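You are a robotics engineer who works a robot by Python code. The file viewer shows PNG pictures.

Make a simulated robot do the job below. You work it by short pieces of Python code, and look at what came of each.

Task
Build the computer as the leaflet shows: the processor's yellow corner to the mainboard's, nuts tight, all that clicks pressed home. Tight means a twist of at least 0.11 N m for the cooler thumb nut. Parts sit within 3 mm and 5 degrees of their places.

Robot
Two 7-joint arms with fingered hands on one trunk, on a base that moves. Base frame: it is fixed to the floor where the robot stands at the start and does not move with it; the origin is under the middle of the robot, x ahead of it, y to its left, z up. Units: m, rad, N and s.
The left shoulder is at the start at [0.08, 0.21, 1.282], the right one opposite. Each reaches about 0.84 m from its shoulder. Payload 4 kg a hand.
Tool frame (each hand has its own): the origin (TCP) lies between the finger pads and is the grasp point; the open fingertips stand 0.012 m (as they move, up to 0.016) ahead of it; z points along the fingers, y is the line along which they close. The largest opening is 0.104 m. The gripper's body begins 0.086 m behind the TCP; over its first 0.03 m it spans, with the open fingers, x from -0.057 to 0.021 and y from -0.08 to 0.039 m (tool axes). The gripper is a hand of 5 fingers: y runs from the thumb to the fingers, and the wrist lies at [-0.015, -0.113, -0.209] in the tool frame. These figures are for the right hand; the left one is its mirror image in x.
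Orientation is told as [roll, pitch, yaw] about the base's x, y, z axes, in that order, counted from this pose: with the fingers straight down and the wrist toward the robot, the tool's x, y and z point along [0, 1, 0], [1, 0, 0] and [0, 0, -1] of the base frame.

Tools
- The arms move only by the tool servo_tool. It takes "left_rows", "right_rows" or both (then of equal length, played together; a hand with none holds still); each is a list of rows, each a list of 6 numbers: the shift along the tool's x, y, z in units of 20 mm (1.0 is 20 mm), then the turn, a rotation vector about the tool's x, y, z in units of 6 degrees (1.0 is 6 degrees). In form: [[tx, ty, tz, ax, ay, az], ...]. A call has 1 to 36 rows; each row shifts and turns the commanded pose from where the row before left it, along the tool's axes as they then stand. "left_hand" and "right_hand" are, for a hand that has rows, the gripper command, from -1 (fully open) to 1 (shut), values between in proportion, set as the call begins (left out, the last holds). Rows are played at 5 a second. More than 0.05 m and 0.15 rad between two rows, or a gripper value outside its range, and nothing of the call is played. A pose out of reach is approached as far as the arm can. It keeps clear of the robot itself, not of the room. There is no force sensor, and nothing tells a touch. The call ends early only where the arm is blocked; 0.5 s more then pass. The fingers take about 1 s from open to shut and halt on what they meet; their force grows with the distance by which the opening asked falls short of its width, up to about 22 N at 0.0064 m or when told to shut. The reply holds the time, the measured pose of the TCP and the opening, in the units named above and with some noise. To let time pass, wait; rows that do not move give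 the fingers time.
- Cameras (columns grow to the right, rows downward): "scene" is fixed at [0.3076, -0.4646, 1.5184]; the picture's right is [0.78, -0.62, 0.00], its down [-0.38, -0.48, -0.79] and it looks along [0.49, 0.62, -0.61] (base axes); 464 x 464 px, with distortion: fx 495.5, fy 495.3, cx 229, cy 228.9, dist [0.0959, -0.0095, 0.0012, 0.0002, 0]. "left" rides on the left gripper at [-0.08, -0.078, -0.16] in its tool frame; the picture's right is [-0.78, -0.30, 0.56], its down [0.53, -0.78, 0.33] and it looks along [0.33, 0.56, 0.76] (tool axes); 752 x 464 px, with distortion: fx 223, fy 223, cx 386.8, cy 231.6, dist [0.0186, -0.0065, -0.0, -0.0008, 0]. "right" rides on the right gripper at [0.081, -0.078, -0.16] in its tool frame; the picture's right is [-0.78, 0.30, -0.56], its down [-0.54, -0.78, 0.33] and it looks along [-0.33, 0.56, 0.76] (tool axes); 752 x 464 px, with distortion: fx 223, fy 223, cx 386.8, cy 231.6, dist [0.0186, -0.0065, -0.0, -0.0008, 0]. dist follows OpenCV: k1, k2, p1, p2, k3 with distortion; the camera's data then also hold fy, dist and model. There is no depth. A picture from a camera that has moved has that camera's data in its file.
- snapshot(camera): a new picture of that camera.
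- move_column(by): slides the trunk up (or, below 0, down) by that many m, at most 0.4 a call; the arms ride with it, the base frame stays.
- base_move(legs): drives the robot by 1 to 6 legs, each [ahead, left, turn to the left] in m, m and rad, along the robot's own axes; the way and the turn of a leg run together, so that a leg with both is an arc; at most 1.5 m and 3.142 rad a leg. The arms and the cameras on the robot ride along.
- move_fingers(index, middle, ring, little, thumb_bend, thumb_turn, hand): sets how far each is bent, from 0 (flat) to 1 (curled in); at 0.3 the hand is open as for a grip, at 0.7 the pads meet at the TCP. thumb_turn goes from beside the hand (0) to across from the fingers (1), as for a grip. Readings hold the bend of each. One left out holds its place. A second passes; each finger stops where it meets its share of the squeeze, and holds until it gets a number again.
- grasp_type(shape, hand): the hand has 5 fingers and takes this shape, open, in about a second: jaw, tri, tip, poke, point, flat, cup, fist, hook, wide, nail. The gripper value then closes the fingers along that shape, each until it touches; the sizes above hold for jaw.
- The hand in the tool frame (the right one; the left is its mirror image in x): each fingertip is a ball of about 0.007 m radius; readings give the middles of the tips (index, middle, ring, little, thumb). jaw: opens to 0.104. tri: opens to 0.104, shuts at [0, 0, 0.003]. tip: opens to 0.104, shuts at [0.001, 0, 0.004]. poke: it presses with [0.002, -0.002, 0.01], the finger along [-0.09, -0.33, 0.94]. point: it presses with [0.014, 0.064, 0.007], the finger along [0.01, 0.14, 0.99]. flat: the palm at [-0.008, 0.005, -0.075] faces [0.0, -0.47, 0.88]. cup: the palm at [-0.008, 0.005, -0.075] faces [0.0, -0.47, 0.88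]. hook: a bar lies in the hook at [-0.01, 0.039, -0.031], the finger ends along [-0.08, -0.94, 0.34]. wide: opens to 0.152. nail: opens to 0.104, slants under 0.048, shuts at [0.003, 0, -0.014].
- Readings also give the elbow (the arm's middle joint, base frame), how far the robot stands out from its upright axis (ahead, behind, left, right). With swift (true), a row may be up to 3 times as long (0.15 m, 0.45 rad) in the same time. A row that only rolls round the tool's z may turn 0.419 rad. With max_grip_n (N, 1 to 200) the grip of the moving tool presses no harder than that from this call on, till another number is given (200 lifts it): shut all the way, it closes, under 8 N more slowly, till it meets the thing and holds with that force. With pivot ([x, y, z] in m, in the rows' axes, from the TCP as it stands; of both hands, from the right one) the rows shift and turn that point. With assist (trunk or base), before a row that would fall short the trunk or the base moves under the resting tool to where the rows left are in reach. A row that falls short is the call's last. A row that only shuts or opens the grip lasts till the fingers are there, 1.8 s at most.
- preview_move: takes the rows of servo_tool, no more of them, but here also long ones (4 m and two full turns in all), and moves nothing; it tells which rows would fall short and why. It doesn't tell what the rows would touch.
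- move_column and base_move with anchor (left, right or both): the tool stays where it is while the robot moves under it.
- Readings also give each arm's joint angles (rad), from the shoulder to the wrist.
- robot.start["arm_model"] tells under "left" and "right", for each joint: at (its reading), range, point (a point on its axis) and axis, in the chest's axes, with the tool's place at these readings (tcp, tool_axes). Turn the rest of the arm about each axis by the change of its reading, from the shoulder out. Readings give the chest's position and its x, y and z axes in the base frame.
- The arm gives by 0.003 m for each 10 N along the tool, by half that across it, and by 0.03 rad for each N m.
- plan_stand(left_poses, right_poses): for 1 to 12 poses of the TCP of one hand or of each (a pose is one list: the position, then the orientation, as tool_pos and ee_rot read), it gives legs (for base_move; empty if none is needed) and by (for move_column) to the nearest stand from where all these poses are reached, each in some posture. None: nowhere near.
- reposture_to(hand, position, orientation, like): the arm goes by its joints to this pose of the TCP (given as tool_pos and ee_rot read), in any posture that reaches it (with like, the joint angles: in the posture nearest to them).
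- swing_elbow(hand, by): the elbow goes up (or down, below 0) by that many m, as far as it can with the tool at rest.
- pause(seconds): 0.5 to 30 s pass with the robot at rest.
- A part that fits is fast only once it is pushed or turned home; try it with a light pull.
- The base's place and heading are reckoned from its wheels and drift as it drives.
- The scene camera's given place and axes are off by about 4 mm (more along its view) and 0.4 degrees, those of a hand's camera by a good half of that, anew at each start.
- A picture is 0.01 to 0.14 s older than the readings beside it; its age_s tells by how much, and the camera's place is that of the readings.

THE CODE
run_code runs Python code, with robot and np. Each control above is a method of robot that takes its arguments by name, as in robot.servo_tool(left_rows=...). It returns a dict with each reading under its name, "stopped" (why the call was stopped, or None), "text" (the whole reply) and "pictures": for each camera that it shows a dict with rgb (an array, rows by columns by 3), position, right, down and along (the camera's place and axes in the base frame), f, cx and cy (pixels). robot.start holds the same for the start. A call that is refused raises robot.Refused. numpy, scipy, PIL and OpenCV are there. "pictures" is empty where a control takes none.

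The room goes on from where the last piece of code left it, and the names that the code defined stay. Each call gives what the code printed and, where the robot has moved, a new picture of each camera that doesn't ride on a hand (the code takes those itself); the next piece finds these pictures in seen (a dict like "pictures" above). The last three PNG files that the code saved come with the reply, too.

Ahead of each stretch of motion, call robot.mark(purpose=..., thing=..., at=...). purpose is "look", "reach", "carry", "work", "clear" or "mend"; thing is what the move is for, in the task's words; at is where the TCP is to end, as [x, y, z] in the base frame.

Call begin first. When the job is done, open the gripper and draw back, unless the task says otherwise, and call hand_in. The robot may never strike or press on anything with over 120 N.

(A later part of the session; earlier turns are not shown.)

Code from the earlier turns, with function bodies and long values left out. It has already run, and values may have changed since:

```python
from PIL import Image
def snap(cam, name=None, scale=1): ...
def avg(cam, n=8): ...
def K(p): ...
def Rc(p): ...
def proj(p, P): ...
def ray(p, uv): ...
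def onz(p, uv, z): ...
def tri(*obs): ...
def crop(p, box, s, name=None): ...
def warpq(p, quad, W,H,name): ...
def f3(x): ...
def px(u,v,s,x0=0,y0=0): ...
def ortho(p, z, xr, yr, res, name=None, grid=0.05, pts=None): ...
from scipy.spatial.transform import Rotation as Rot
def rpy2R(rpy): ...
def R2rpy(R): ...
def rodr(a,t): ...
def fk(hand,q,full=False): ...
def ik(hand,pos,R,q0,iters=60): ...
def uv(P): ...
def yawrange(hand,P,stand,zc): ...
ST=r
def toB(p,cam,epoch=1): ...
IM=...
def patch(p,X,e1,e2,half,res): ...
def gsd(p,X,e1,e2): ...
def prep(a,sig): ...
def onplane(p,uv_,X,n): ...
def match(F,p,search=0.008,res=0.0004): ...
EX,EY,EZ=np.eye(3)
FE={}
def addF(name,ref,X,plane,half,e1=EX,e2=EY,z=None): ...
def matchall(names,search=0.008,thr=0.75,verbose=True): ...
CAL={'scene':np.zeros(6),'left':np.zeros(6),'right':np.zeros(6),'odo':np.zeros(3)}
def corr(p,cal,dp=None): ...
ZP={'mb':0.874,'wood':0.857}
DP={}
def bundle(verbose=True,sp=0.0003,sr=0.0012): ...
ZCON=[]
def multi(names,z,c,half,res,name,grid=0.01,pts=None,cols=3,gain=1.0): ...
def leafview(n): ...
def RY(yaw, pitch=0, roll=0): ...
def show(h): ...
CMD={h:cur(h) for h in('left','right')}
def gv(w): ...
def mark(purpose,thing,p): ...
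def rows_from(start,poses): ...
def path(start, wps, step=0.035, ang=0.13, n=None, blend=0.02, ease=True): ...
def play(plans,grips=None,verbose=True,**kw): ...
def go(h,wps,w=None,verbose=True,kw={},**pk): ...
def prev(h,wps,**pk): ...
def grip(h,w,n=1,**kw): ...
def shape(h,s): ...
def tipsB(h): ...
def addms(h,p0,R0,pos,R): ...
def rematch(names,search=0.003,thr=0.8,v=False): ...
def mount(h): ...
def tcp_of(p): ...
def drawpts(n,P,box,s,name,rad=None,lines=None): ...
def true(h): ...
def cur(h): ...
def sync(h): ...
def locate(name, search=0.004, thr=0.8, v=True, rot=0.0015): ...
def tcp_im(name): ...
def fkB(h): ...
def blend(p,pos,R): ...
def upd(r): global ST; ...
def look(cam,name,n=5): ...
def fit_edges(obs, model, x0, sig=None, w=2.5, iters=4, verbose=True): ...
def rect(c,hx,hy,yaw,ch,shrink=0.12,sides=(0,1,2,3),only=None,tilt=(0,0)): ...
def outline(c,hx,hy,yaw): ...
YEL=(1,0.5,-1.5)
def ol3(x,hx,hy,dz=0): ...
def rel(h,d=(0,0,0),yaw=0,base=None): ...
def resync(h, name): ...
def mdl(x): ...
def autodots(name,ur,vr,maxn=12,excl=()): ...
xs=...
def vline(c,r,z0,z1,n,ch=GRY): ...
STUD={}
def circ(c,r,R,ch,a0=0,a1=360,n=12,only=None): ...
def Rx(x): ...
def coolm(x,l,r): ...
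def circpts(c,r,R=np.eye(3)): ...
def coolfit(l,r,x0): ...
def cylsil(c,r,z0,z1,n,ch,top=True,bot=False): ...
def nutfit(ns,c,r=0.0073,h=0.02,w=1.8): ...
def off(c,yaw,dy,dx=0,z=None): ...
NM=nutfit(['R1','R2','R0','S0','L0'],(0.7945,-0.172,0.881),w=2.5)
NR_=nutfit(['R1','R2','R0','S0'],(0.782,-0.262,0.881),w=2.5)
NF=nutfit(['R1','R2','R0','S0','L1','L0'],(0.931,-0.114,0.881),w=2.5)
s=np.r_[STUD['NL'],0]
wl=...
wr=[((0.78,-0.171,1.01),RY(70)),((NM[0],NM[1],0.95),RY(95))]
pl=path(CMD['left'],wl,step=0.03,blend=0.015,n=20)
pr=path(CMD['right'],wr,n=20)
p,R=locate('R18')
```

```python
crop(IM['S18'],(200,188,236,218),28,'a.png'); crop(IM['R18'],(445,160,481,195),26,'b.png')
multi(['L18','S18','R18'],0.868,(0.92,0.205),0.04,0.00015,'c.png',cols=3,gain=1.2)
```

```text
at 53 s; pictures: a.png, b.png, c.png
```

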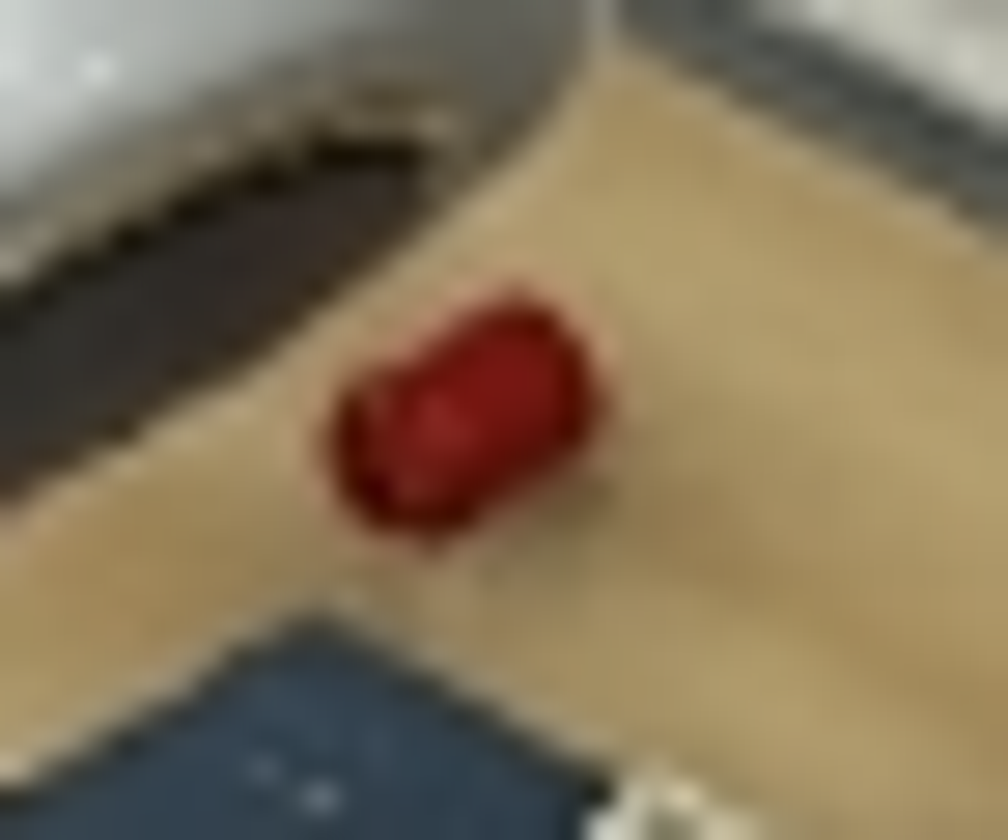

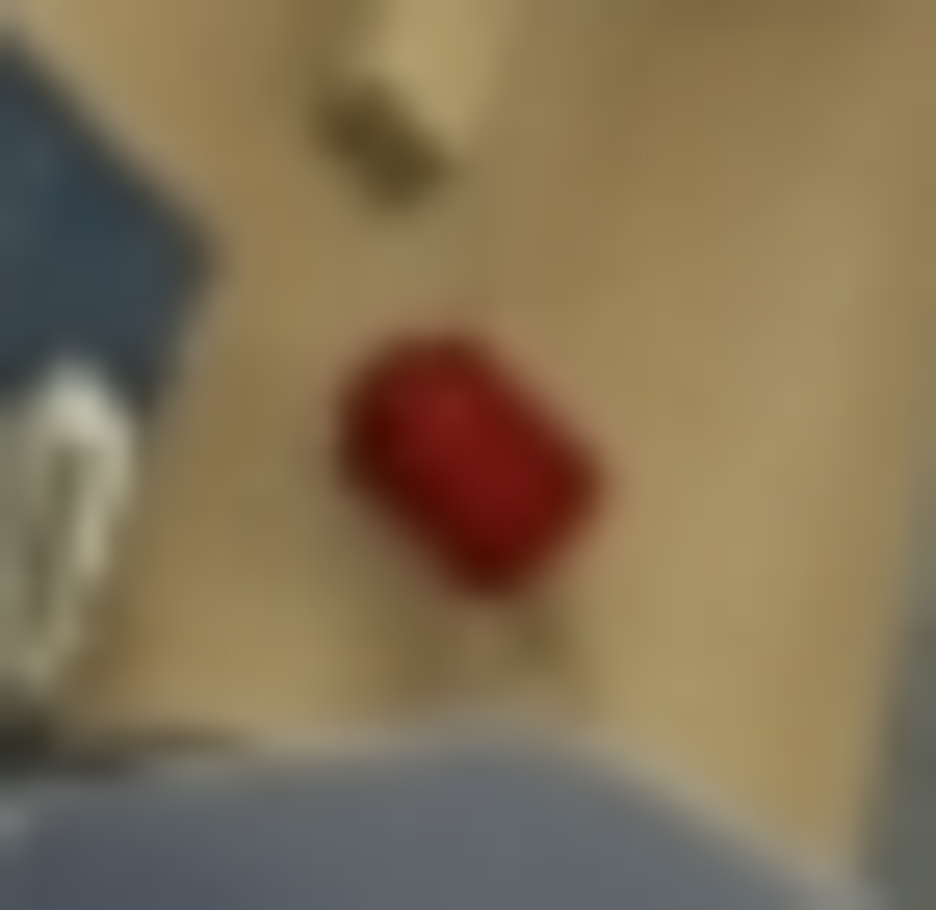

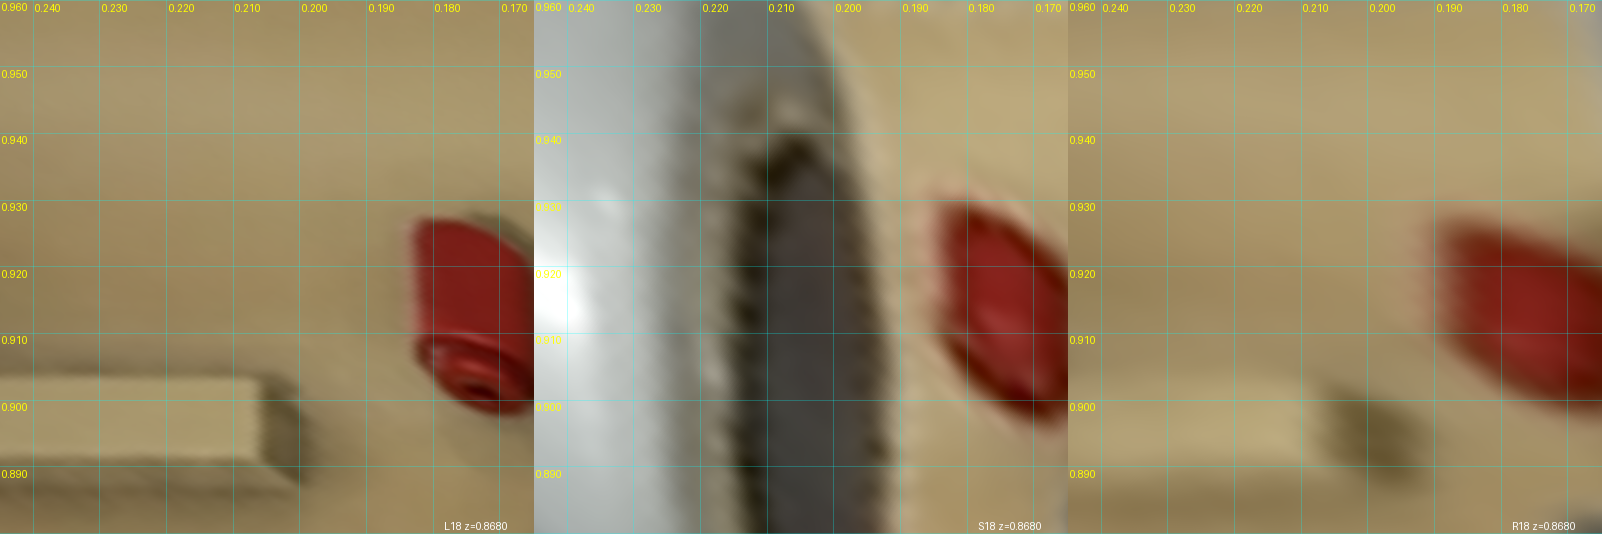

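```python
from scipy.sparse import lil_matrix
import time
def bundle(verbose=True,sp=0.0007,sr=0.0012,skip=()):
    use=[n for n in IM if n not in skip and sum(n in F['obs'] for F in FE.values())>=4]
    fk_=[k for k,F in FE.items() if sum(n in F['obs'] for n in use)>=2]
    ims=[n for n in use if IM[n]['cam']!='scene']; nf=len(fk_); o0=23+3*nf
    x0=np.r_[CAL['scene'],CAL['left'],CAL['right'],CAL['odo'],ZP['mb'],ZP['wood'],np.concatenate([FE[k]['X'] for k in fk_]),np.concatenate([DP.get(n,np.zeros(6)) for n in ims])]
    idx={n:[i for i,k in enumerate(fk_) if n in FE[k]['obs']] for n in use}
    ob={n:np.array([FE[fk_[i]]['obs'][n] for i in idx[n]]) for n in use}
    co={'scene':0,'left':6,'right':12}
    def un(x): return {'scene':x[0:6],'left':x[6:12],'right':x[12:18],'odo':x[18:21]},x[21:23],x[23:o0].reshape(-1,3),dict(zip(ims,x[o0:].reshape(-1,6)))
    N=len(x0); ps=np.full(N,np.inf); ps[0:6]=[.003,.003,.005,.005,.005,.005]; ps[6:18]=[.0016,.0016,.0025,.003,.003,.003]*2; ps[18:21]=[.004,.004,.006]
    ps[o0:]=np.tile([sp]*3+[sr]*3,len(ims))
    x=x0.copy()
    for it in range(8):
        H=np.diag(1/ps**2+1.0); g=x/ps**2; cal,z,X,dp=un(x); rep=[]
        for n in use:
            Xi=X[idx[n]]; f=lambda cal,d,Xi:proj(corr(IM[n],cal,d),Xi).ravel()
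            d=dp.get(n); e0=f(cal,d,Xi); e=e0-ob[n].ravel(); J=np.zeros((len(e),N)); h=1e-6; c=IM[n]['cam']
            for j in range(6):
                c2=dict(cal); c2[c]=cal[c]+h*np.eye(6)[j]; J[:,co[c]+j]=(f(c2,d,Xi)-e0)/h
                if d is not None: J[:,o0+6*ims.index(n)+j]=(f(cal,d+h*np.eye(6)[j],Xi)-e0)/h
            for j in range(3):
                if IM[n]['epoch']==0: c2=dict(cal); c2['odo']=cal['odo']+h*np.eye(3)[j]; J[:,18+j]=(f(c2,d,Xi)-e0)/h
                dd=(f(cal,d,Xi+h*np.eye(3)[j])-e0)/h
                for a,i in enumerate(idx[n]): J[2*a:2*a+2,23+3*i+j]=dd[2*a:2*a+2]
            r2=np.repeat((e.reshape(-1,2)**2).sum(1),2); w=1/0.2**2/(1+r2/(0.6 if it<2 else 0.35)**2)
            nz=np.nonzero(np.abs(J).sum(0))[0]; Jn=J[:,nz]; H[np.ix_(nz,nz)]+=Jn.T@(Jn*w[:,None]); g[nz]+=Jn.T@(w*e)
            rep.append((n,len(idx[n]),np.sqrt(np.median(r2)),[fk_[idx[n][a]] for a in range(len(idx[n])) if r2[2*a]>0.7**2]))
        for i,k in enumerate(fk_):
            if FE[k]['plane'] in('mb','wood'):
                a=23+3*i+2; b=21+(FE[k]['plane']=='wood'); W=1e8; r=x[a]-x[b]
                H[a,a]+=W;H[b,b]+=W;H[a,b]-=W;H[b,a]-=W; g[a]+=W*r; g[b]-=W*r
        for key,val,sg in ZCON: H[21+key,21+key]+=1/sg**2; g[21+key]+=(x[21+key]-val)/sg**2
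        x=x-np.linalg.solve(H,g)
    cal,z,X,dp=un(x); CAL.update({k:v.copy() for k,v in cal.items()}); ZP['mb'],ZP['wood']=float(z[0]),float(z[1]); DP.update({k:v.copy() for k,v in dp.items()})
    for i,k in enumerate(fk_): FE[k]['X']=X[i].copy()
    for n in IM: IM[n]=corr(IM[n],CAL,DP.get(n))
    sd=np.sqrt(np.diag(np.linalg.inv(H)))
    if verbose:
        for n,m,med,bad in rep:
            if med>0.2 or len(bad)>1: print(n,m,f3(med),bad,np.round(DP.get(n,np.zeros(6))*1e3,1))
    for k,sl in (('left',slice(6,12)),('right',slice(12,18))): print(k,np.round(CAL[k]*1e3,1),'+-',np.round(sd[sl]*1e3,1))
    print(ZP,f3(sd[21:23]),'tri',f3(FE['tri']['X']))
FE['ssdR']['gone']=0; del FE['coin']
addF('ssdRa','R18',(0.745,-0.2945,0.862),'ssd',0.018); addF('ssdRb','R18',(0.70,-0.2945,0.862),'ssd',0.018)
addF('cube','R18',(0.663,-0.284,0.868),'cube',0.009); addF('coin','R18',(0.873,-0.2065,0.863),'coin',0.012)
addF('gfan1','R0',(0.916,-0.185,0.899),'gpu',0.024,EZ,EY); addF('gfan2','R0',(0.916,-0.256,0.899),'gpu',0.024,EZ,EY)
rematch(['R18','R0','R1','R2','R10','S0','L0','L1','L12','L15'],0.006,0.8)
for k in('ssdRa','ssdRb','cube','coin','gfan1','gfan2'): print(k,list(FE[k]['obs']))
t=time.time(); bundle(); print(time.time()-t)
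rematch(['R18','R0','R1','R2','R10','S0','L0','L1','L12','L15','L18'],0.002,0.8); bundle()
for k in('ssdRa','ssdRb','cube','coin','gfan1','gfan2'): print(k,f3(FE[k]['X']),list(FE[k]['obs']))
p,R=tcp_im('R18'); print(f3(p),np.degrees(R2rpy(R)))
crop(IM['L18'],(600,0,752,150),8,'a.png')
print(proj(IM['L18'],[0.912,0.173,0.868]))
```

```text
ssdRa ['R18', 'R0', 'S0', 'L0']
ssdRb ['R18', 'R0', 'S0', 'L0']
cube ['R18']
coin ['R18']
gfan1 ['R0', 'R18', 'R1', 'R2', 'R10', 'S0', 'L0', 'L12']
gfan2 ['R0', 'S0', 'L0']
L0 44 0.1505 ['power', 'd12', 'ssdRb'] [-0.   0.5  0.2  0.  -0.1  0.2]
R0 25 0.1273 ['ssdFb', 'd13'] [ 0.  -0.5 -0.1  0.2  0.4 -0.2]
L12 25 0.0698 ['d9', 'a50'] [-0.7  0.1 -0.5  0.6  0.1  0.9]
R18 15 0.0993 ['d6', 'd9'] [ 0.5 -0.5 -0.3 -1.   0.7 -0.9]
left [-1.3  0.  -2.4 -2.6  2.1  2.2] +- [0.8 0.5 1.  0.8 0.7 0.9]
right [-0.   1.8 -0.1  0.8  1.6 -2. ] +- [0.8 0.6 1.1 0.8 0.8 0.9]
{'mb': 0.877021925879012, 'wood': 0.8610993259521019} [0.0014 0.0015] tri [0.6738 0.0636 0.877 ]
0.6276435852050781
left [-1.3  0.  -2.4 -2.6  2.2  2.2] +- [0.8 0.5 1.  0.8 0.6 0.8]
right [ 0.   1.9 -0.1  0.7  1.6 -2. ] +- [0.8 0.6 1.1 0.8 0.8 0.9]
{'mb': 0.8770248462801298, 'wood': 0.8611872918057647} [0.0014 0.0014] tri [0.6737 0.0636 0.8771]
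ssdRa [ 0.7456 -0.2948  0.8619] ['R18', 'R0', 'S0', 'L0']
ssdRb [ 0.7001 -0.2954  0.8581] ['R18', 'R0', 'S0']
cube [ 0.663 -0.284  0.868] ['R18']
coin [ 0.873  -0.2065  0.863 ] ['R18']
gfan1 [ 0.9096 -0.1841  0.9029] ['R0', 'R18', 'R1', 'R2', 'R10', 'S0', 'L0', 'L12']
gfan2 [ 0.909  -0.2541  0.9033] ['R0', 'S0', 'L0']
[ 0.7924 -0.171   0.9502] [-2.31629799e-03 -1.30252097e-02  9.49671480e+01]
[[611.79338538  70.22346512]]
at 53 s; pictures: a.png
```

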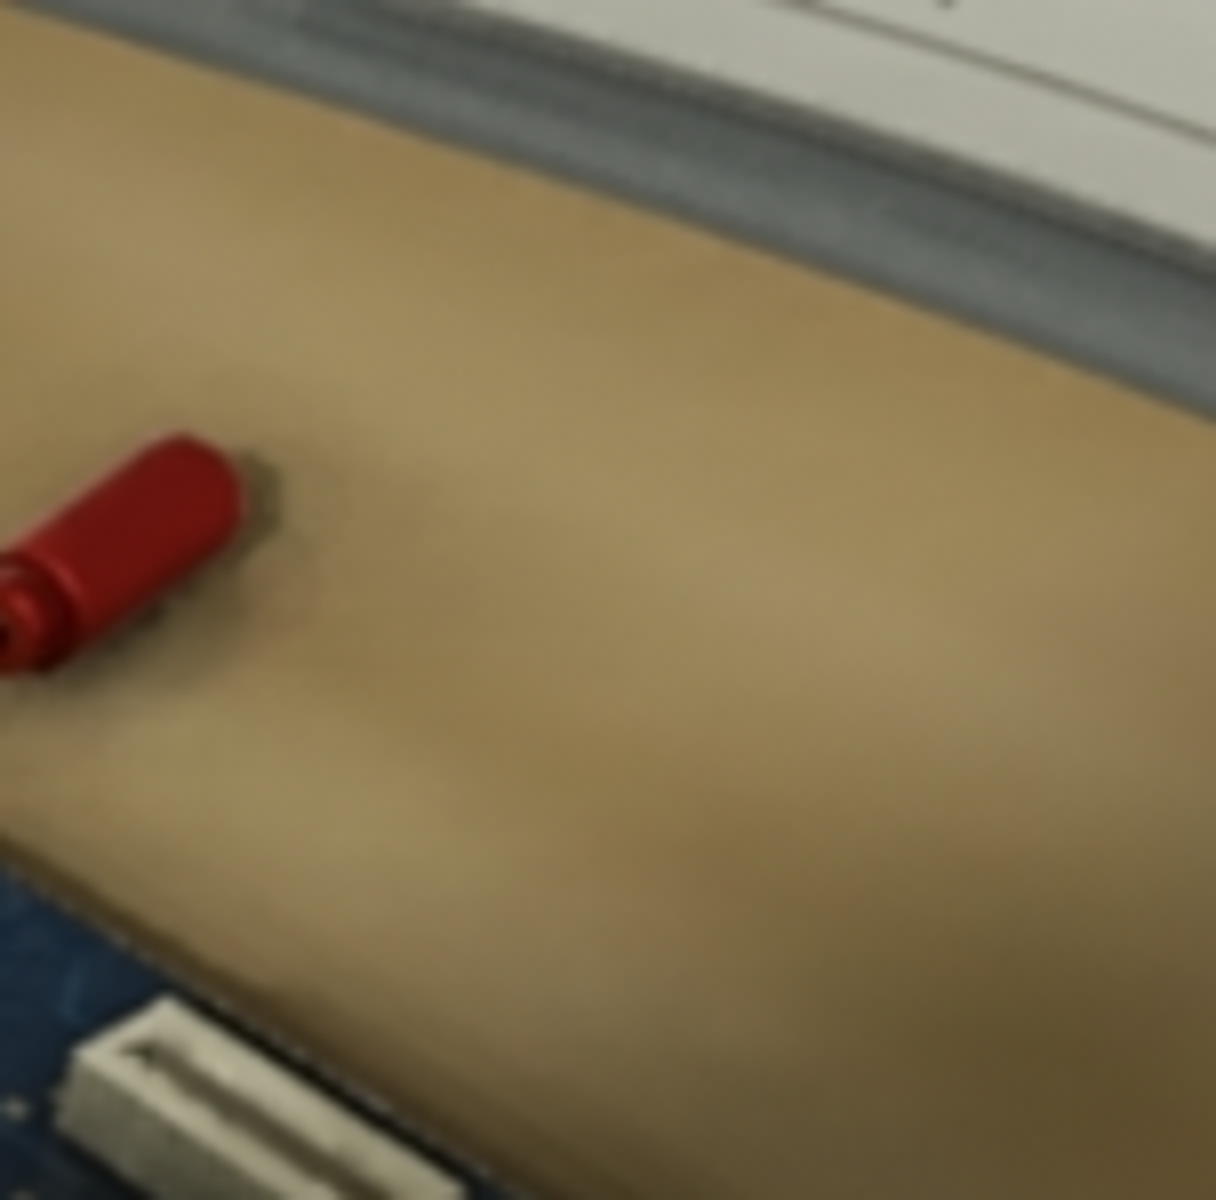

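```python
del FE['ssdRb']; del FE['cube']; del FE['coin']
ZCON=[(0,0.8767,0.0004)]
bundle()
xs=fit_edges(['L1','L2','L3','L5','R1','R2','R0','S0'],lambda x:rect(x[:3],x[4],x[4],x[3],YEL),xs,[.003,.003,.003,3,.001])
YB=xs[3]; C0=np.array([xs[0],xs[1],0])
def MBp(a,b,z=0): return C0+Rot.from_euler('z',YB,degrees=True).apply([a,b,0])+[0,0,z]
for k,(a_,b_) in {'NL':(-1,1),'NR':(-1,-1),'FL':(1,1),'FR':(1,-1)}.items(): STUD[k]=MBp(.04*a_,.04*b_+0.0001)[:2]
NM=nutfit(['R18','R1','R2','R0','S0','L0'],NM[:3],h=0.017)
resync('right','R18')
mark('reach','cooler thumb nut',[NM[0],NM[1],0.875])
go('right',[(off(NM,95,0.0015,z=0.90),RY(95)),(off(NM,95,0.0015,z=NM[2]-0.006),RY(95))],step=0.016,blend=0.005)
look('right','R19'); p,R=locate('R19',v=False); print(f3(p),np.degrees(R2rpy(R)),ST['right_fingertips'])
NM2=nutfit(['R19'],NM[:3],h=0.017)
drawpts('R19',tipsB('right')[[0,1,4]],(335,230,425,320),11,'a.png',0.007,lines=[circpts(NM[:3],0.0072)])
```

```text
L10 11 0.1741 ['ssdFa', 'a50'] [ 0.1  0.4  0.4 -0.1 -0.5  0.1]
left [-1.1  0.1 -2.2 -2.6  2.1  2.2] +- [0.3 0.3 0.4 0.8 0.6 0.8]
right [-0.1  2.   0.1  0.7  1.6 -2. ] +- [0.5 0.4 0.5 0.8 0.8 0.9]
{'mb': 0.8767259899087364, 'wood': 0.8608941791633709} [0.0004 0.0006] tri [0.6737 0.0636 0.8768]
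fit [ 0.7033  0.0346  0.8802 -0.4989  0.0199] sd [0.    0.    0.    0.069 0.   ] n 594 rms 0.1943
fit [ 0.7945 -0.1712  0.8811  0.0072  0.0167] sd [0.0001 0.0001 0.0002 0.0001 0.0004] n 139 rms 0.1824
resync [-2.3  0.4  0.2] [ 0.02 -0.   -0.03]
right pos [ 0.7953 -0.173   0.8746] rpy [5.000e-02 0.000e+00 9.495e+01] w 0.027 cmd-meas [-0.7  0.3  0.6] [ 0.01 -0.05  0.05] t 55.0
[ 0.7949 -0.1726  0.8752] [6.32379765e-02 2.71703957e-03 9.49944300e+01] [[0.0093, 0.0197, 0.0041], [-0.0082, 0.0214, 0.0046], [-0.0251, -0.0067, -0.0548], [-0.036, -0.0079, -0.0613], [0.0003, -0.0199, 0.003]]
fit [ 0.7951 -0.1711  0.8816  0.0072  0.0179] sd [0.0011 0.0014 0.0024 0.0002 0.0005] n 27 rms 0.1347
at 55 s; pictures: scene, a.png
```

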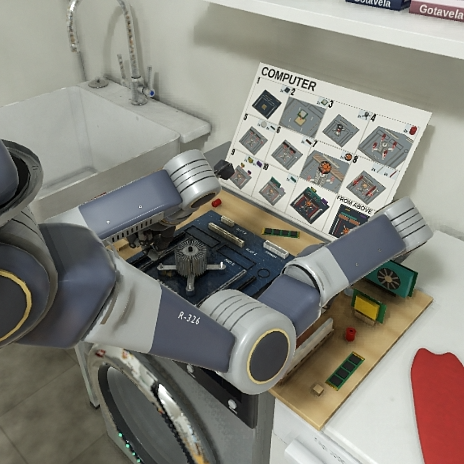

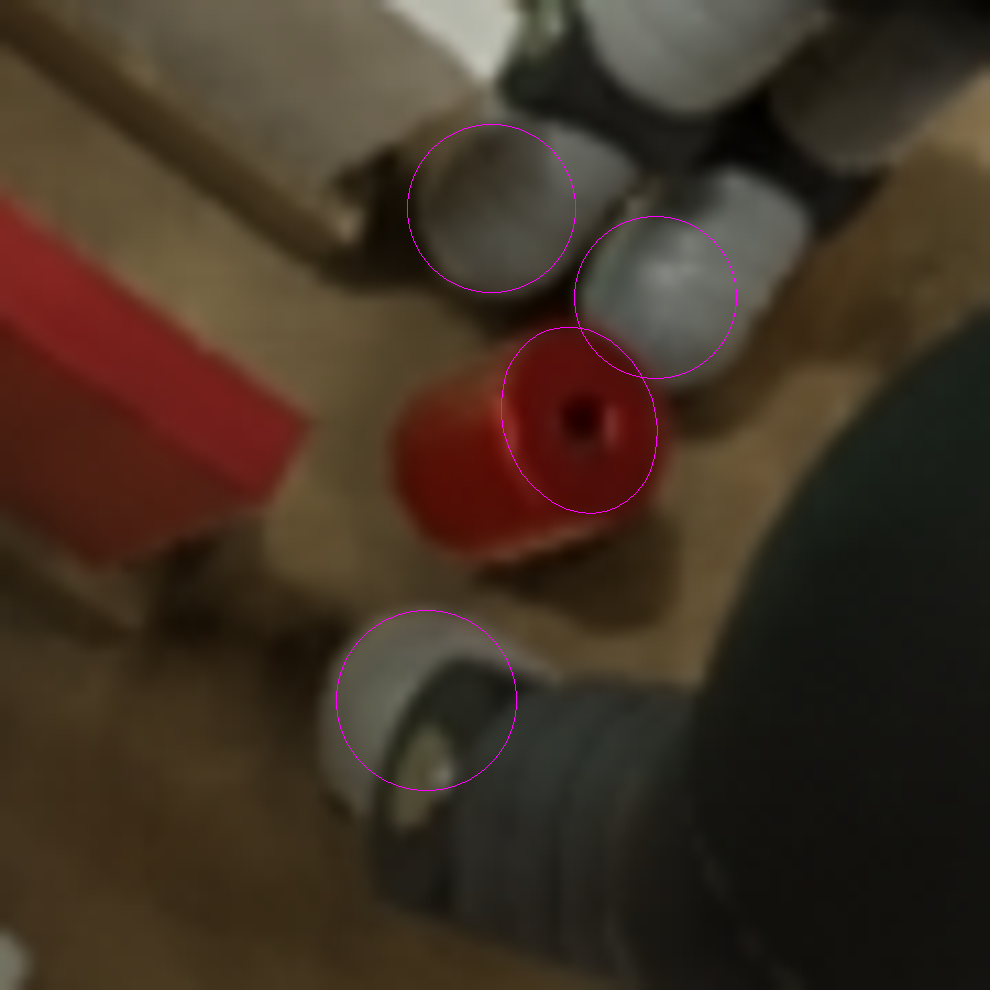

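```python
grip('right',0.0,max_grip_n=5); print(ST['right_fingertips'])
look('right','R20'); locate('R20',v=False)
a=drawpts('R20',tipsB('right')[[0,1,4]],(340,235,420,315),10,None,0.007,lines=[circpts(NM[:3],0.0072)])
mark('carry','cooler thumb nut',[STUD['FR'][0],STUD['FR'][1],0.92])
go('right',[rel('right',(0,0,0.016))],n=2); print(ST['right_fingertips'])
look('right','R21'); p,R=locate('R21',v=False)
b=drawpts('R21',tipsB('right')[[0,1,4]],(340,235,420,315),10,None,0.007,lines=[circpts(NM[:3]+p-tcp_im('R20')[0],0.0072)])
def side(ims,name):
    o=Image.new('RGB',(sum(i.width for i in ims),max(i.height for i in ims))); x=0
    for i in ims: o.paste(i,(x,0)); x+=i.width
    o.save(name)
side([a,b],'a.png')
```

```text
right pos [ 0.795  -0.1733  0.8759] rpy [-0.    0.   94.93] w 0.0094 cmd-meas [-0.4  0.6 -0.8] [0.   0.   0.07] t 56.3
[[0.0075, 0.0086, 0.0042], [-0.0095, 0.0099, 0.0043], [-0.0249, -0.0068, -0.0576], [-0.0365, -0.0081, -0.0633], [-0.0003, -0.0136, 0.0034]]
right pos [ 0.7944 -0.1735  0.8917] rpy [ 1.000e-02 -3.000e-02  9.494e+01] w 0.0083 cmd-meas [ 0.3  0.8 -0.5] [-0.03 -0.02  0.06] t 57.2
[[0.0094, 0.0084, 0.0033], [-0.0082, 0.0094, 0.0038], [-0.0251, -0.0062, -0.0631], [-0.0376, -0.006, -0.0688], [-0.0003, -0.0136, 0.0034]]
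at 57 s; pictures: scene, a.png
```

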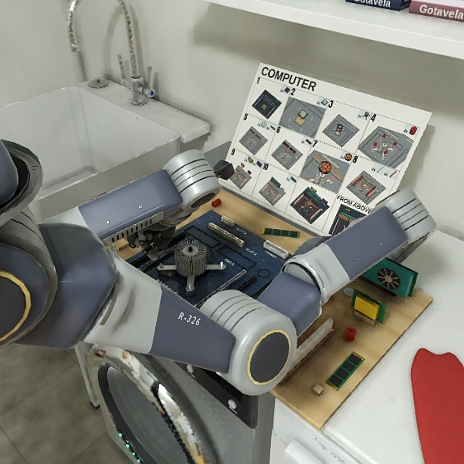

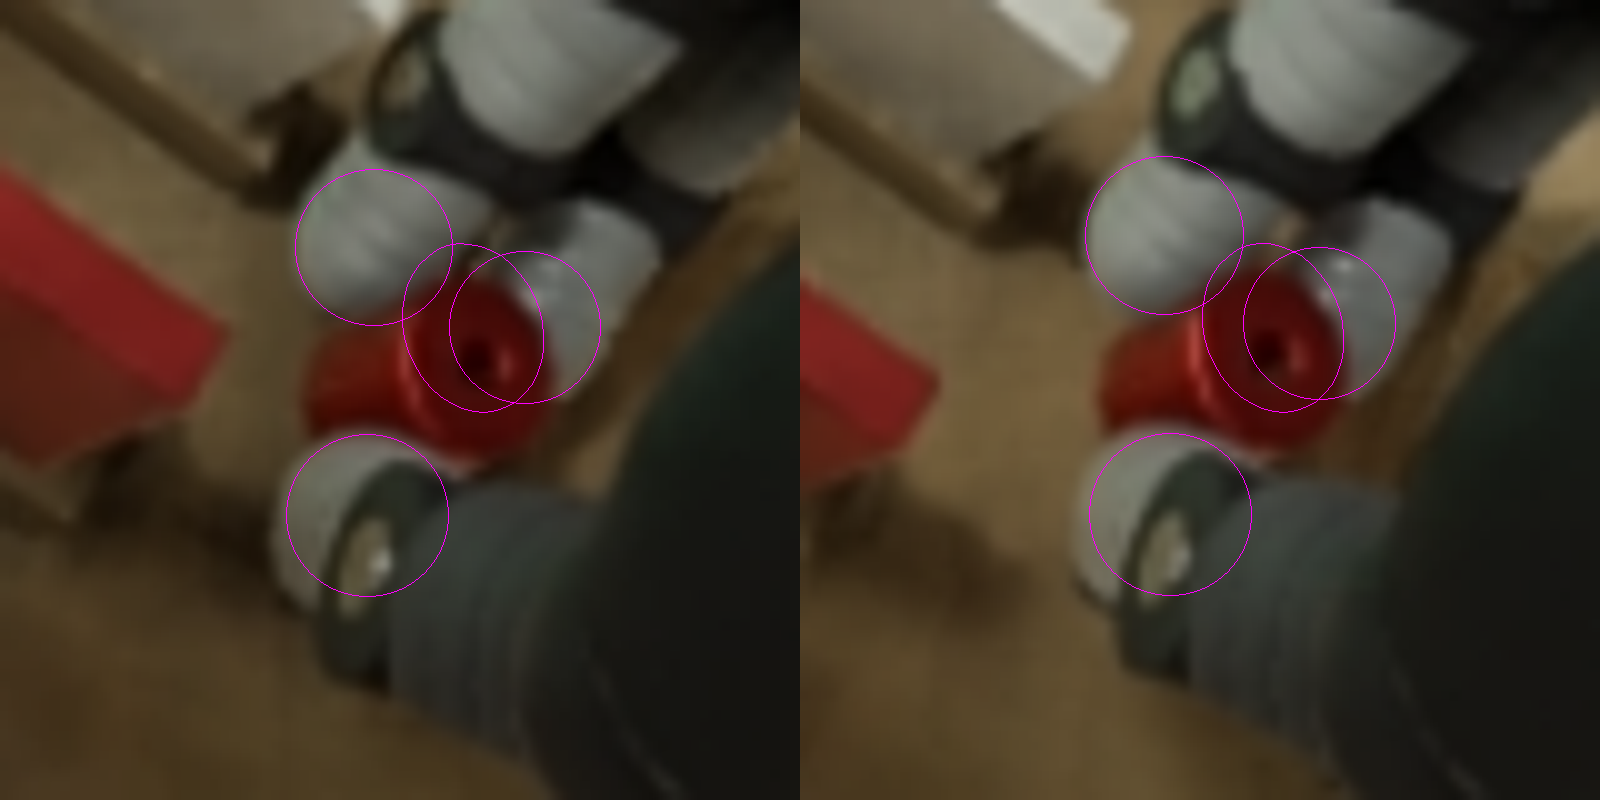

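```python
resync('right','R19'); resync('left','L18')
s=np.r_[STUD['FR'],0]
wr=[((0.794,-0.172,0.93),RY(93)),((0.775,-0.10,0.955),RY(83)),(off(s,72,0.0,z=0.95),RY(72)),(off(s,72,0.0,z=0.924),RY(72))]
wl=[((0.664,0.085,0.975),RY(88)),((0.78,0.16,0.985),RY(35)),((0.912,0.173,0.93),RY(0))]
pl=path(CMD['left'],wl,n=14); pr=path(CMD['right'],wr,n=16,blend=0.012)
pr=[CMD['right']]*2+pr
play({'left':pl,'right':pr},{'left':gv(0.035)})
print(ST['right_fingertips'])
look('right','R22'); p,R=locate('R22'); print(f3(p),np.degrees(R2rpy(R)))
look('left','L22'); p,R=locate('L22'); print(f3(p),np.degrees(R2rpy(R))); look('scene','S22')
drawpts('R22',None,(310,225,420,335),10,'a.png',lines=[np.array([np.r_[STUD['FR'],0.892],np.r_[STUD['FR'],0.9052]])]); crop(IM['L22'],(330,200,480,340),8,'b.png'); crop(IM['S22'],(170,220,270,320),10,'c.png')
```

```text
resync [0.2 0.1 0.1] [-0.01  0.06  0.  ]
resync [-0.8  0.8 -0.1] [ 0.12 -0.08 -0.36]
left pos [0.9119 0.1732 0.9285] rpy [-0.24  0.22  0.22] w 0.0342 cmd-meas [ 0.1 -0.2  1.5] [ 0.24 -0.22 -0.22] t 61.8
right pos [ 0.7427 -0.0055  0.9239] rpy [ 1.0e-02 -1.2e-01  7.2e+01] w 0.0069 cmd-meas [ 0.2 -0.1  0.1] [-0.11  0.03  0.  ] t 61.8
[[0.0084, 0.0097, 0.0035], [-0.0096, 0.0101, 0.0044], [-0.0248, -0.0049, -0.0625], [-0.037, -0.0065, -0.0664], [0.0008, -0.0135, 0.0034]]
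R22  power(0.92 -0.3 0.2) ssd1(0.95 -0.3 0.7) caps(0.96 0.1 0.6) lf11(0.80 0.0 0.2) lf20(0.97 0.3 0.1) lf21(0.97 0.3 0.0) d1(0.90 0.1 0.4) d3(0.91 -0.0 0.7) d7(0.88 -0.1 0.6) d11(0.83 -0.5 0.3) d14(0.87 0.2 0.6) compL2a(0.81 0.6 1.5) a46(0.82 0.4 0.7) a49(0.83 -1.3 0.5) a50(0.89 0.4 -1.7)
R22 14 dp [ 0.3 -0.4  0.4 -1.4  0.9  1.2] rms 0.1825
[ 0.7428 -0.006   0.9241] [ 3.48699717e-02 -2.54893818e-02  7.20660462e+01]
L22  slot2(0.94 0.1 0.3) ssdFb(0.85 0.1 0.6) lf01(0.95 -0.3 0.1) lf02(0.94 -0.3 0.3) lf10(0.88 -0.4 -0.6) lf11(0.97 -0.7 0.0) d9(0.81 0.8 1.5) d12(0.85 -0.4 0.2) d13(0.88 -0.1 0.3) a46(0.95 0.4 0.1) a47(0.97 0.2 0.1) a48(0.99 0.3 0.1) a49(0.88 0.3 0.2) bar1(0.84 0.6 0.0)
L22 16 dp [-0.6 -0.1  0.7 -0.8 -1.2  1. ] rms 0.4725
[0.9114 0.1731 0.9293] [-0.28759802  0.149029    0.27602404]
at 62 s; pictures: scene, a.png, b.png, c.png
```

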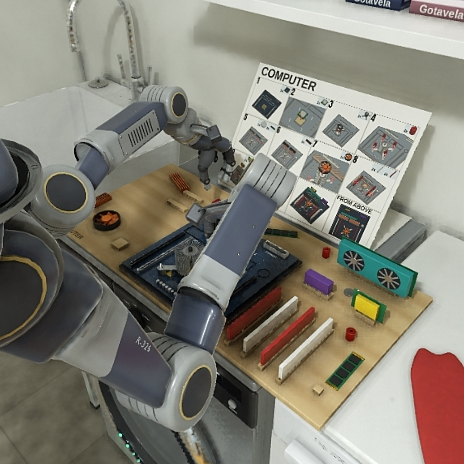

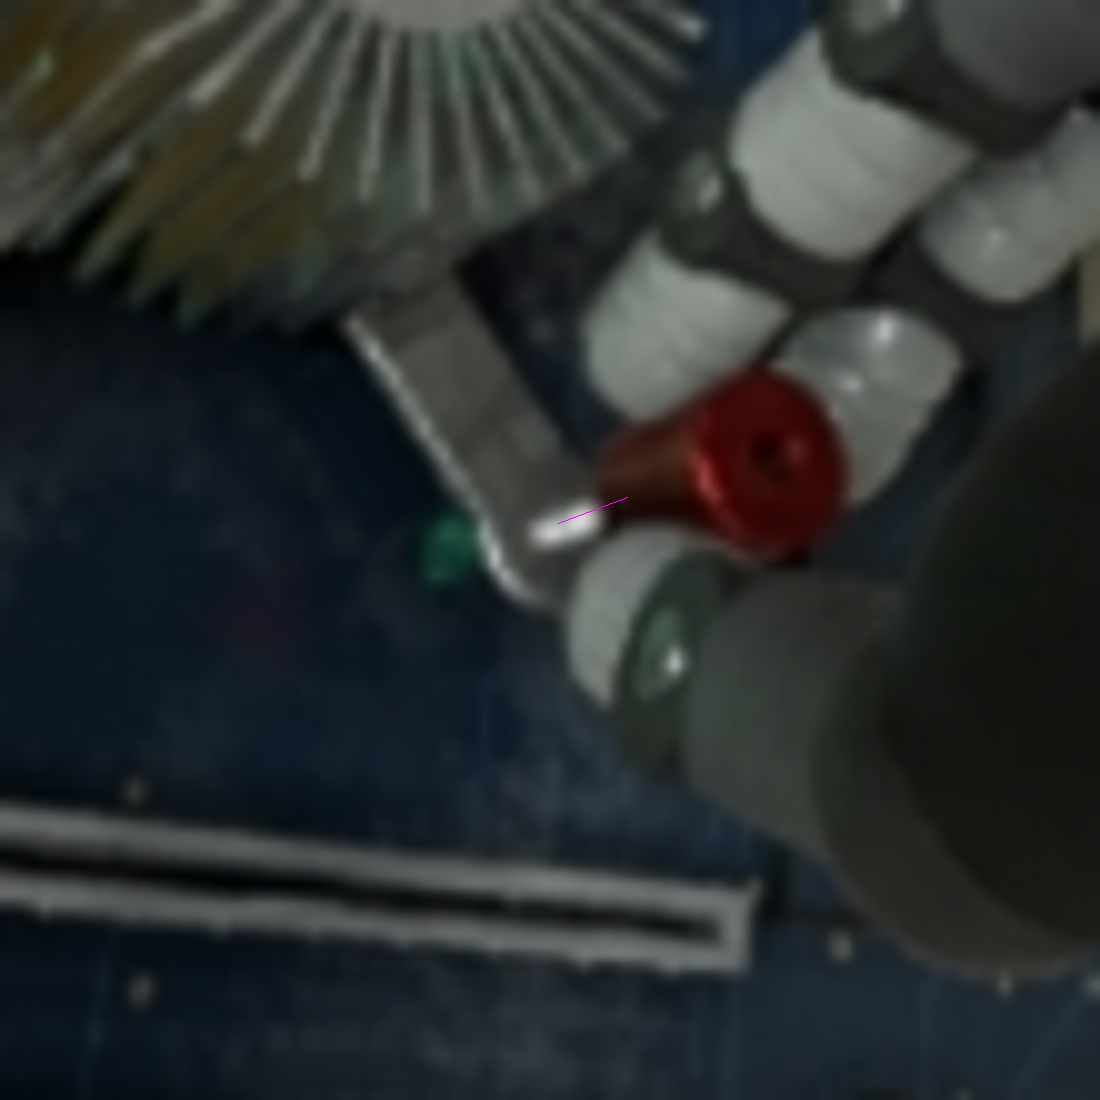

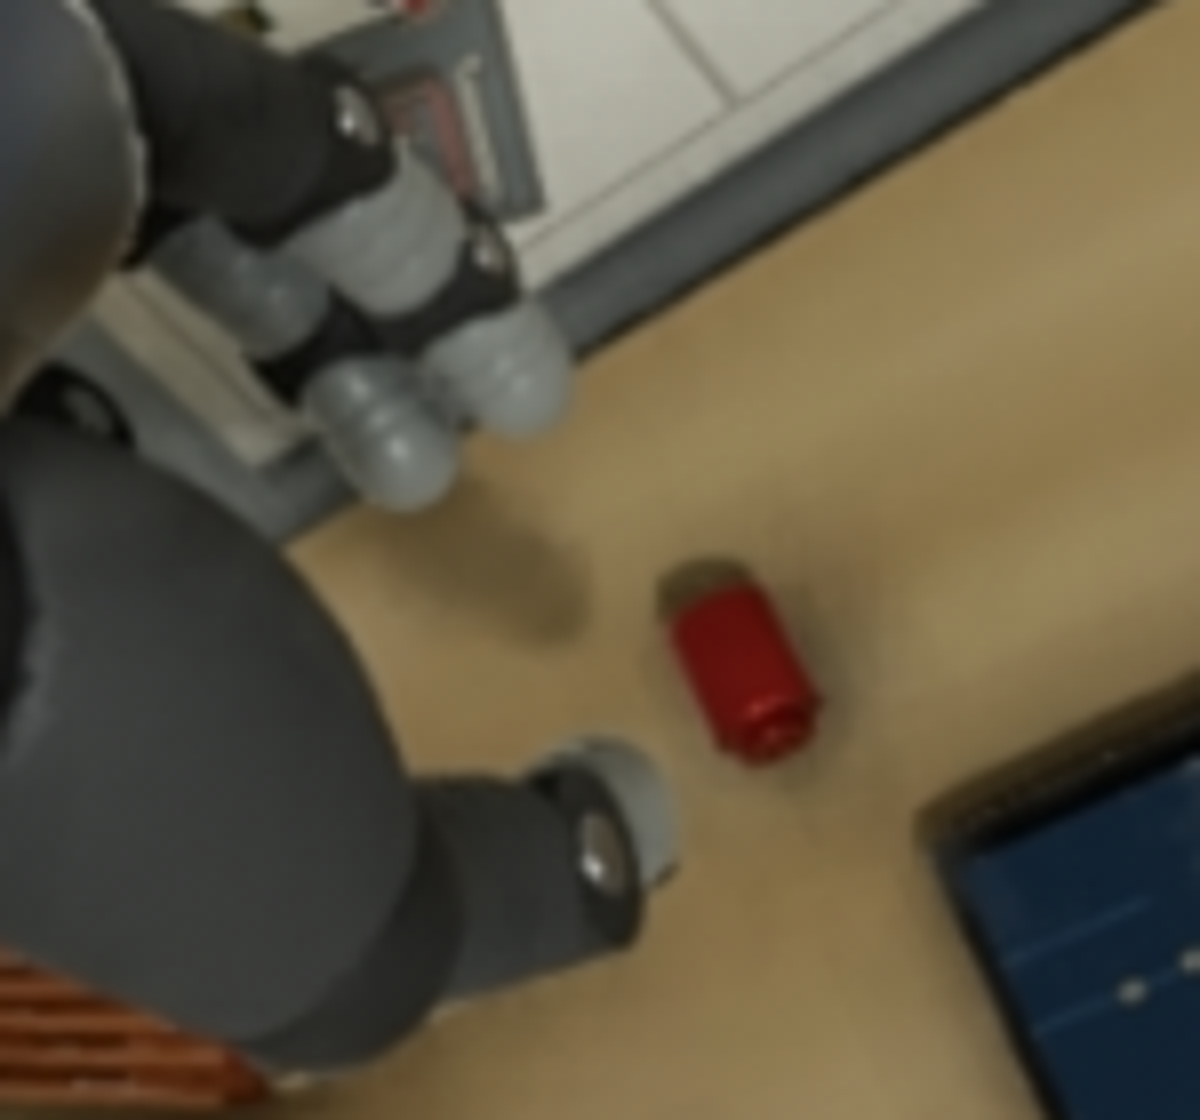

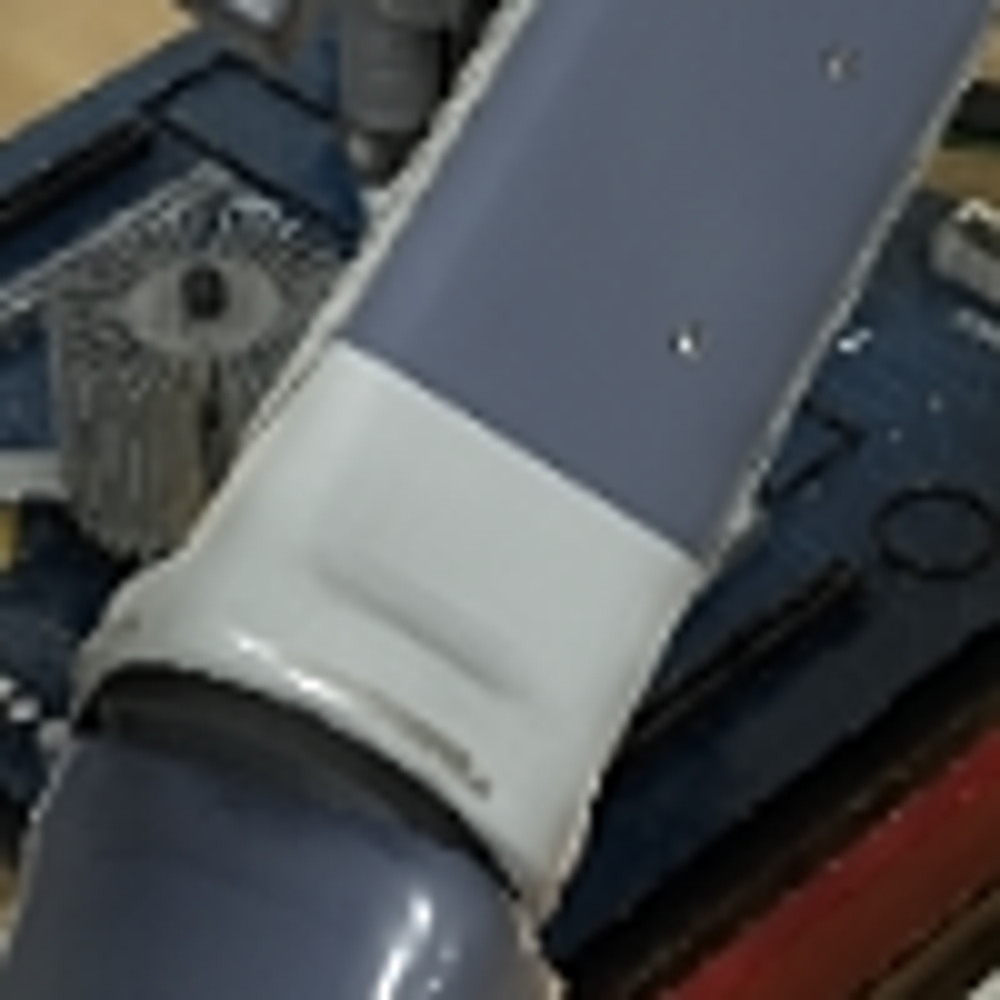

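```python
def cylm(n,c,R,r,zt,zb,ch,top=(-100,100),sides=((0.0,0.35),(0.0,0.35)),bot=(-60,60),hole=True):
    # c: point on axis, R: axes; zt/zb along the axis
    ax=R[:,2]; d=R.T@(c-IM[n]['position']); a=np.degrees(np.arctan2(d[1],d[0])); E=[]
    if top: E+=circ(c+ax*zt,r,R,ch,a+top[0],a+top[1],8,[n])
    if bot: E+=circ(c+ax*zb,r,R,ch,a+180+bot[0],a+180+bot[1],4,[n])
    for s,sd in zip((1,-1),sides):
        if sd is None: continue
        o=R@np.array([np.cos(np.radians(a+90*s)),np.sin(np.radians(a+90*s)),0])
        E.append((c+o*r+ax*(zt+(zb-zt)*sd[0]),c+o*r+ax*(zt+(zb-zt)*sd[1]),ch,o,[n]))
    if hole: E+=circ(c+ax*zt,0.0019,R,(-1,0,0),0,360,8,[n])
    return E
def Rt(a,b): return Rot.from_euler('xy',[a,b],degrees=True).as_matrix()
def nutlines(x,zt=0.010):
    R=Rt(x[3],x[4]); c=np.array(x[:3]); return [circpts(c+R[:,2]*zt,0.0074,R),circpts(c+R[:,2]*zt,0.002,R),circpts(c+R[:,2]*(zt-0.017),0.0074,R),circpts(c+R[:,2]*(zt-0.0203),0.002,R)]
def nutheld(n,c0,sig=(.0007,.0007,.0007,8,8),**kw):
    x=fit_edges([n],lambda x:cylm(n,np.array(x[:3]),Rt(x[3],x[4]),0.0074,0.010,-0.007,(1,-1.3,0),**kw),np.r_[c0,0,0][:5],sig,w=2.5,iters=5)
    return x,np.array(x[:3])-Rt(x[3],x[4])[:,2]*0.0103
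# check the model on the standing nut
x,b=nutheld('R19',[NM[0],NM[1],NM[2]-0.010],sides=((0,1),(0,1)))
a0=drawpts('R19',None,(360,240,420,300),12,None,lines=nutlines(x))
p,R=tcp_im('R22'); dz=NM[2]-0.010-tcp_im('R20')[0][2]
x,b=nutheld('R22',p+R@[-0.0005,0.0003,0]+[0,0,dz],top=(-95,95),sides=((0.75,1),None),bot=(-70,30)); print('bottom-stud',np.round((b[:2]-STUD['FR'])*1e3,1),f3(b[2]))
a1=drawpts('R22',None,(350,240,410,300),12,None,lines=nutlines(x)); side([a0,a1],'a.png')
print(IM['L22']['position'],proj(IM['L22'],x[:3]))
```

```text
fit [ 0.795  -0.1711  0.8713  1.0947 -0.9311] sd [2.000e-04 3.000e-04 5.000e-04 7.655e-01 7.120e-01] n 50 rms 0.2085
fit [ 0.7431 -0.007   0.9193 -1.6697 -1.3762] sd [3.000e-04 2.000e-04 5.000e-04 9.593e-01 7.877e-01] n 40 rms 0.1766
bottom-stud [ 0.5 -1.7] 0.909
[0.83327542 0.09327176 1.09214094] [[-671.43538832 -165.07688797]]
at 62 s; pictures: a.png
```

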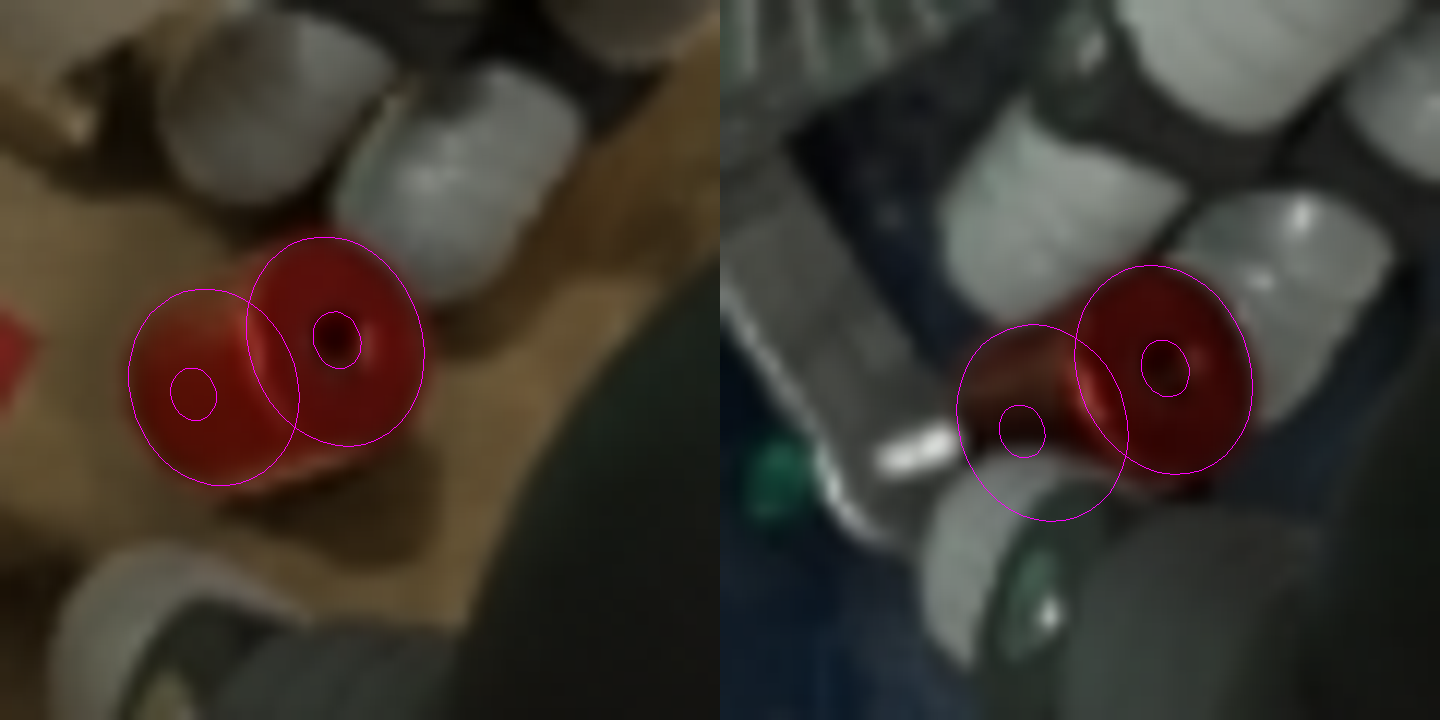

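```python
go('right',[rel('right',(-0.0003,0.0014,-0.002)),rel('right',(-0.0003,0.0014,-0.009))],step=0.0025,blend=0,ease=False)
look('right','R23'); p,R=locate('R23',v=False); print(f3(p),np.degrees(R2rpy(R)),ST['right_fingertips'])
x,b=nutheld('R23',np.r_[STUD['FR'],p[2]-0.0045],sig=(.0007,.0007,.0015,8,8),top=(-95,95),sides=((0.75,1),None),bot=(-70,30)); print('bottom-stud',np.round((b[:2]-STUD['FR'])*1e3,1),f3(b[2]))
a1=drawpts('R23',None,(340,230,420,310),10,None,lines=nutlines(x)); side([crop(IM['R23'],(340,230,420,310),10),a1],'a.png')
```

```text
right pos [ 0.7416 -0.0044  0.9147] rpy [ 6.000e-02 -5.000e-02  7.197e+01] w 0.0069 cmd-meas [1.  0.2 0.3] [-0.06 -0.04  0.03] t 62.9
[ 0.7417 -0.0048  0.9149] [ 6.05165922e-02 -1.57479671e-02  7.20211857e+01] [[0.0084, 0.0097, 0.0035], [-0.0096, 0.0101, 0.0044], [-0.0248, -0.0049, -0.0625], [-0.037, -0.0065, -0.0664], [0.0008, -0.0135, 0.0034]]
fit [ 0.7421 -0.0057  0.91   -1.2431 -1.57  ] sd [4.000e-04 3.000e-04 7.000e-04 9.659e-01 8.472e-01] n 41 rms 0.1969
bottom-stud [-0.5 -0.3] 0.8997
at 63 s; pictures: scene, a.png
```

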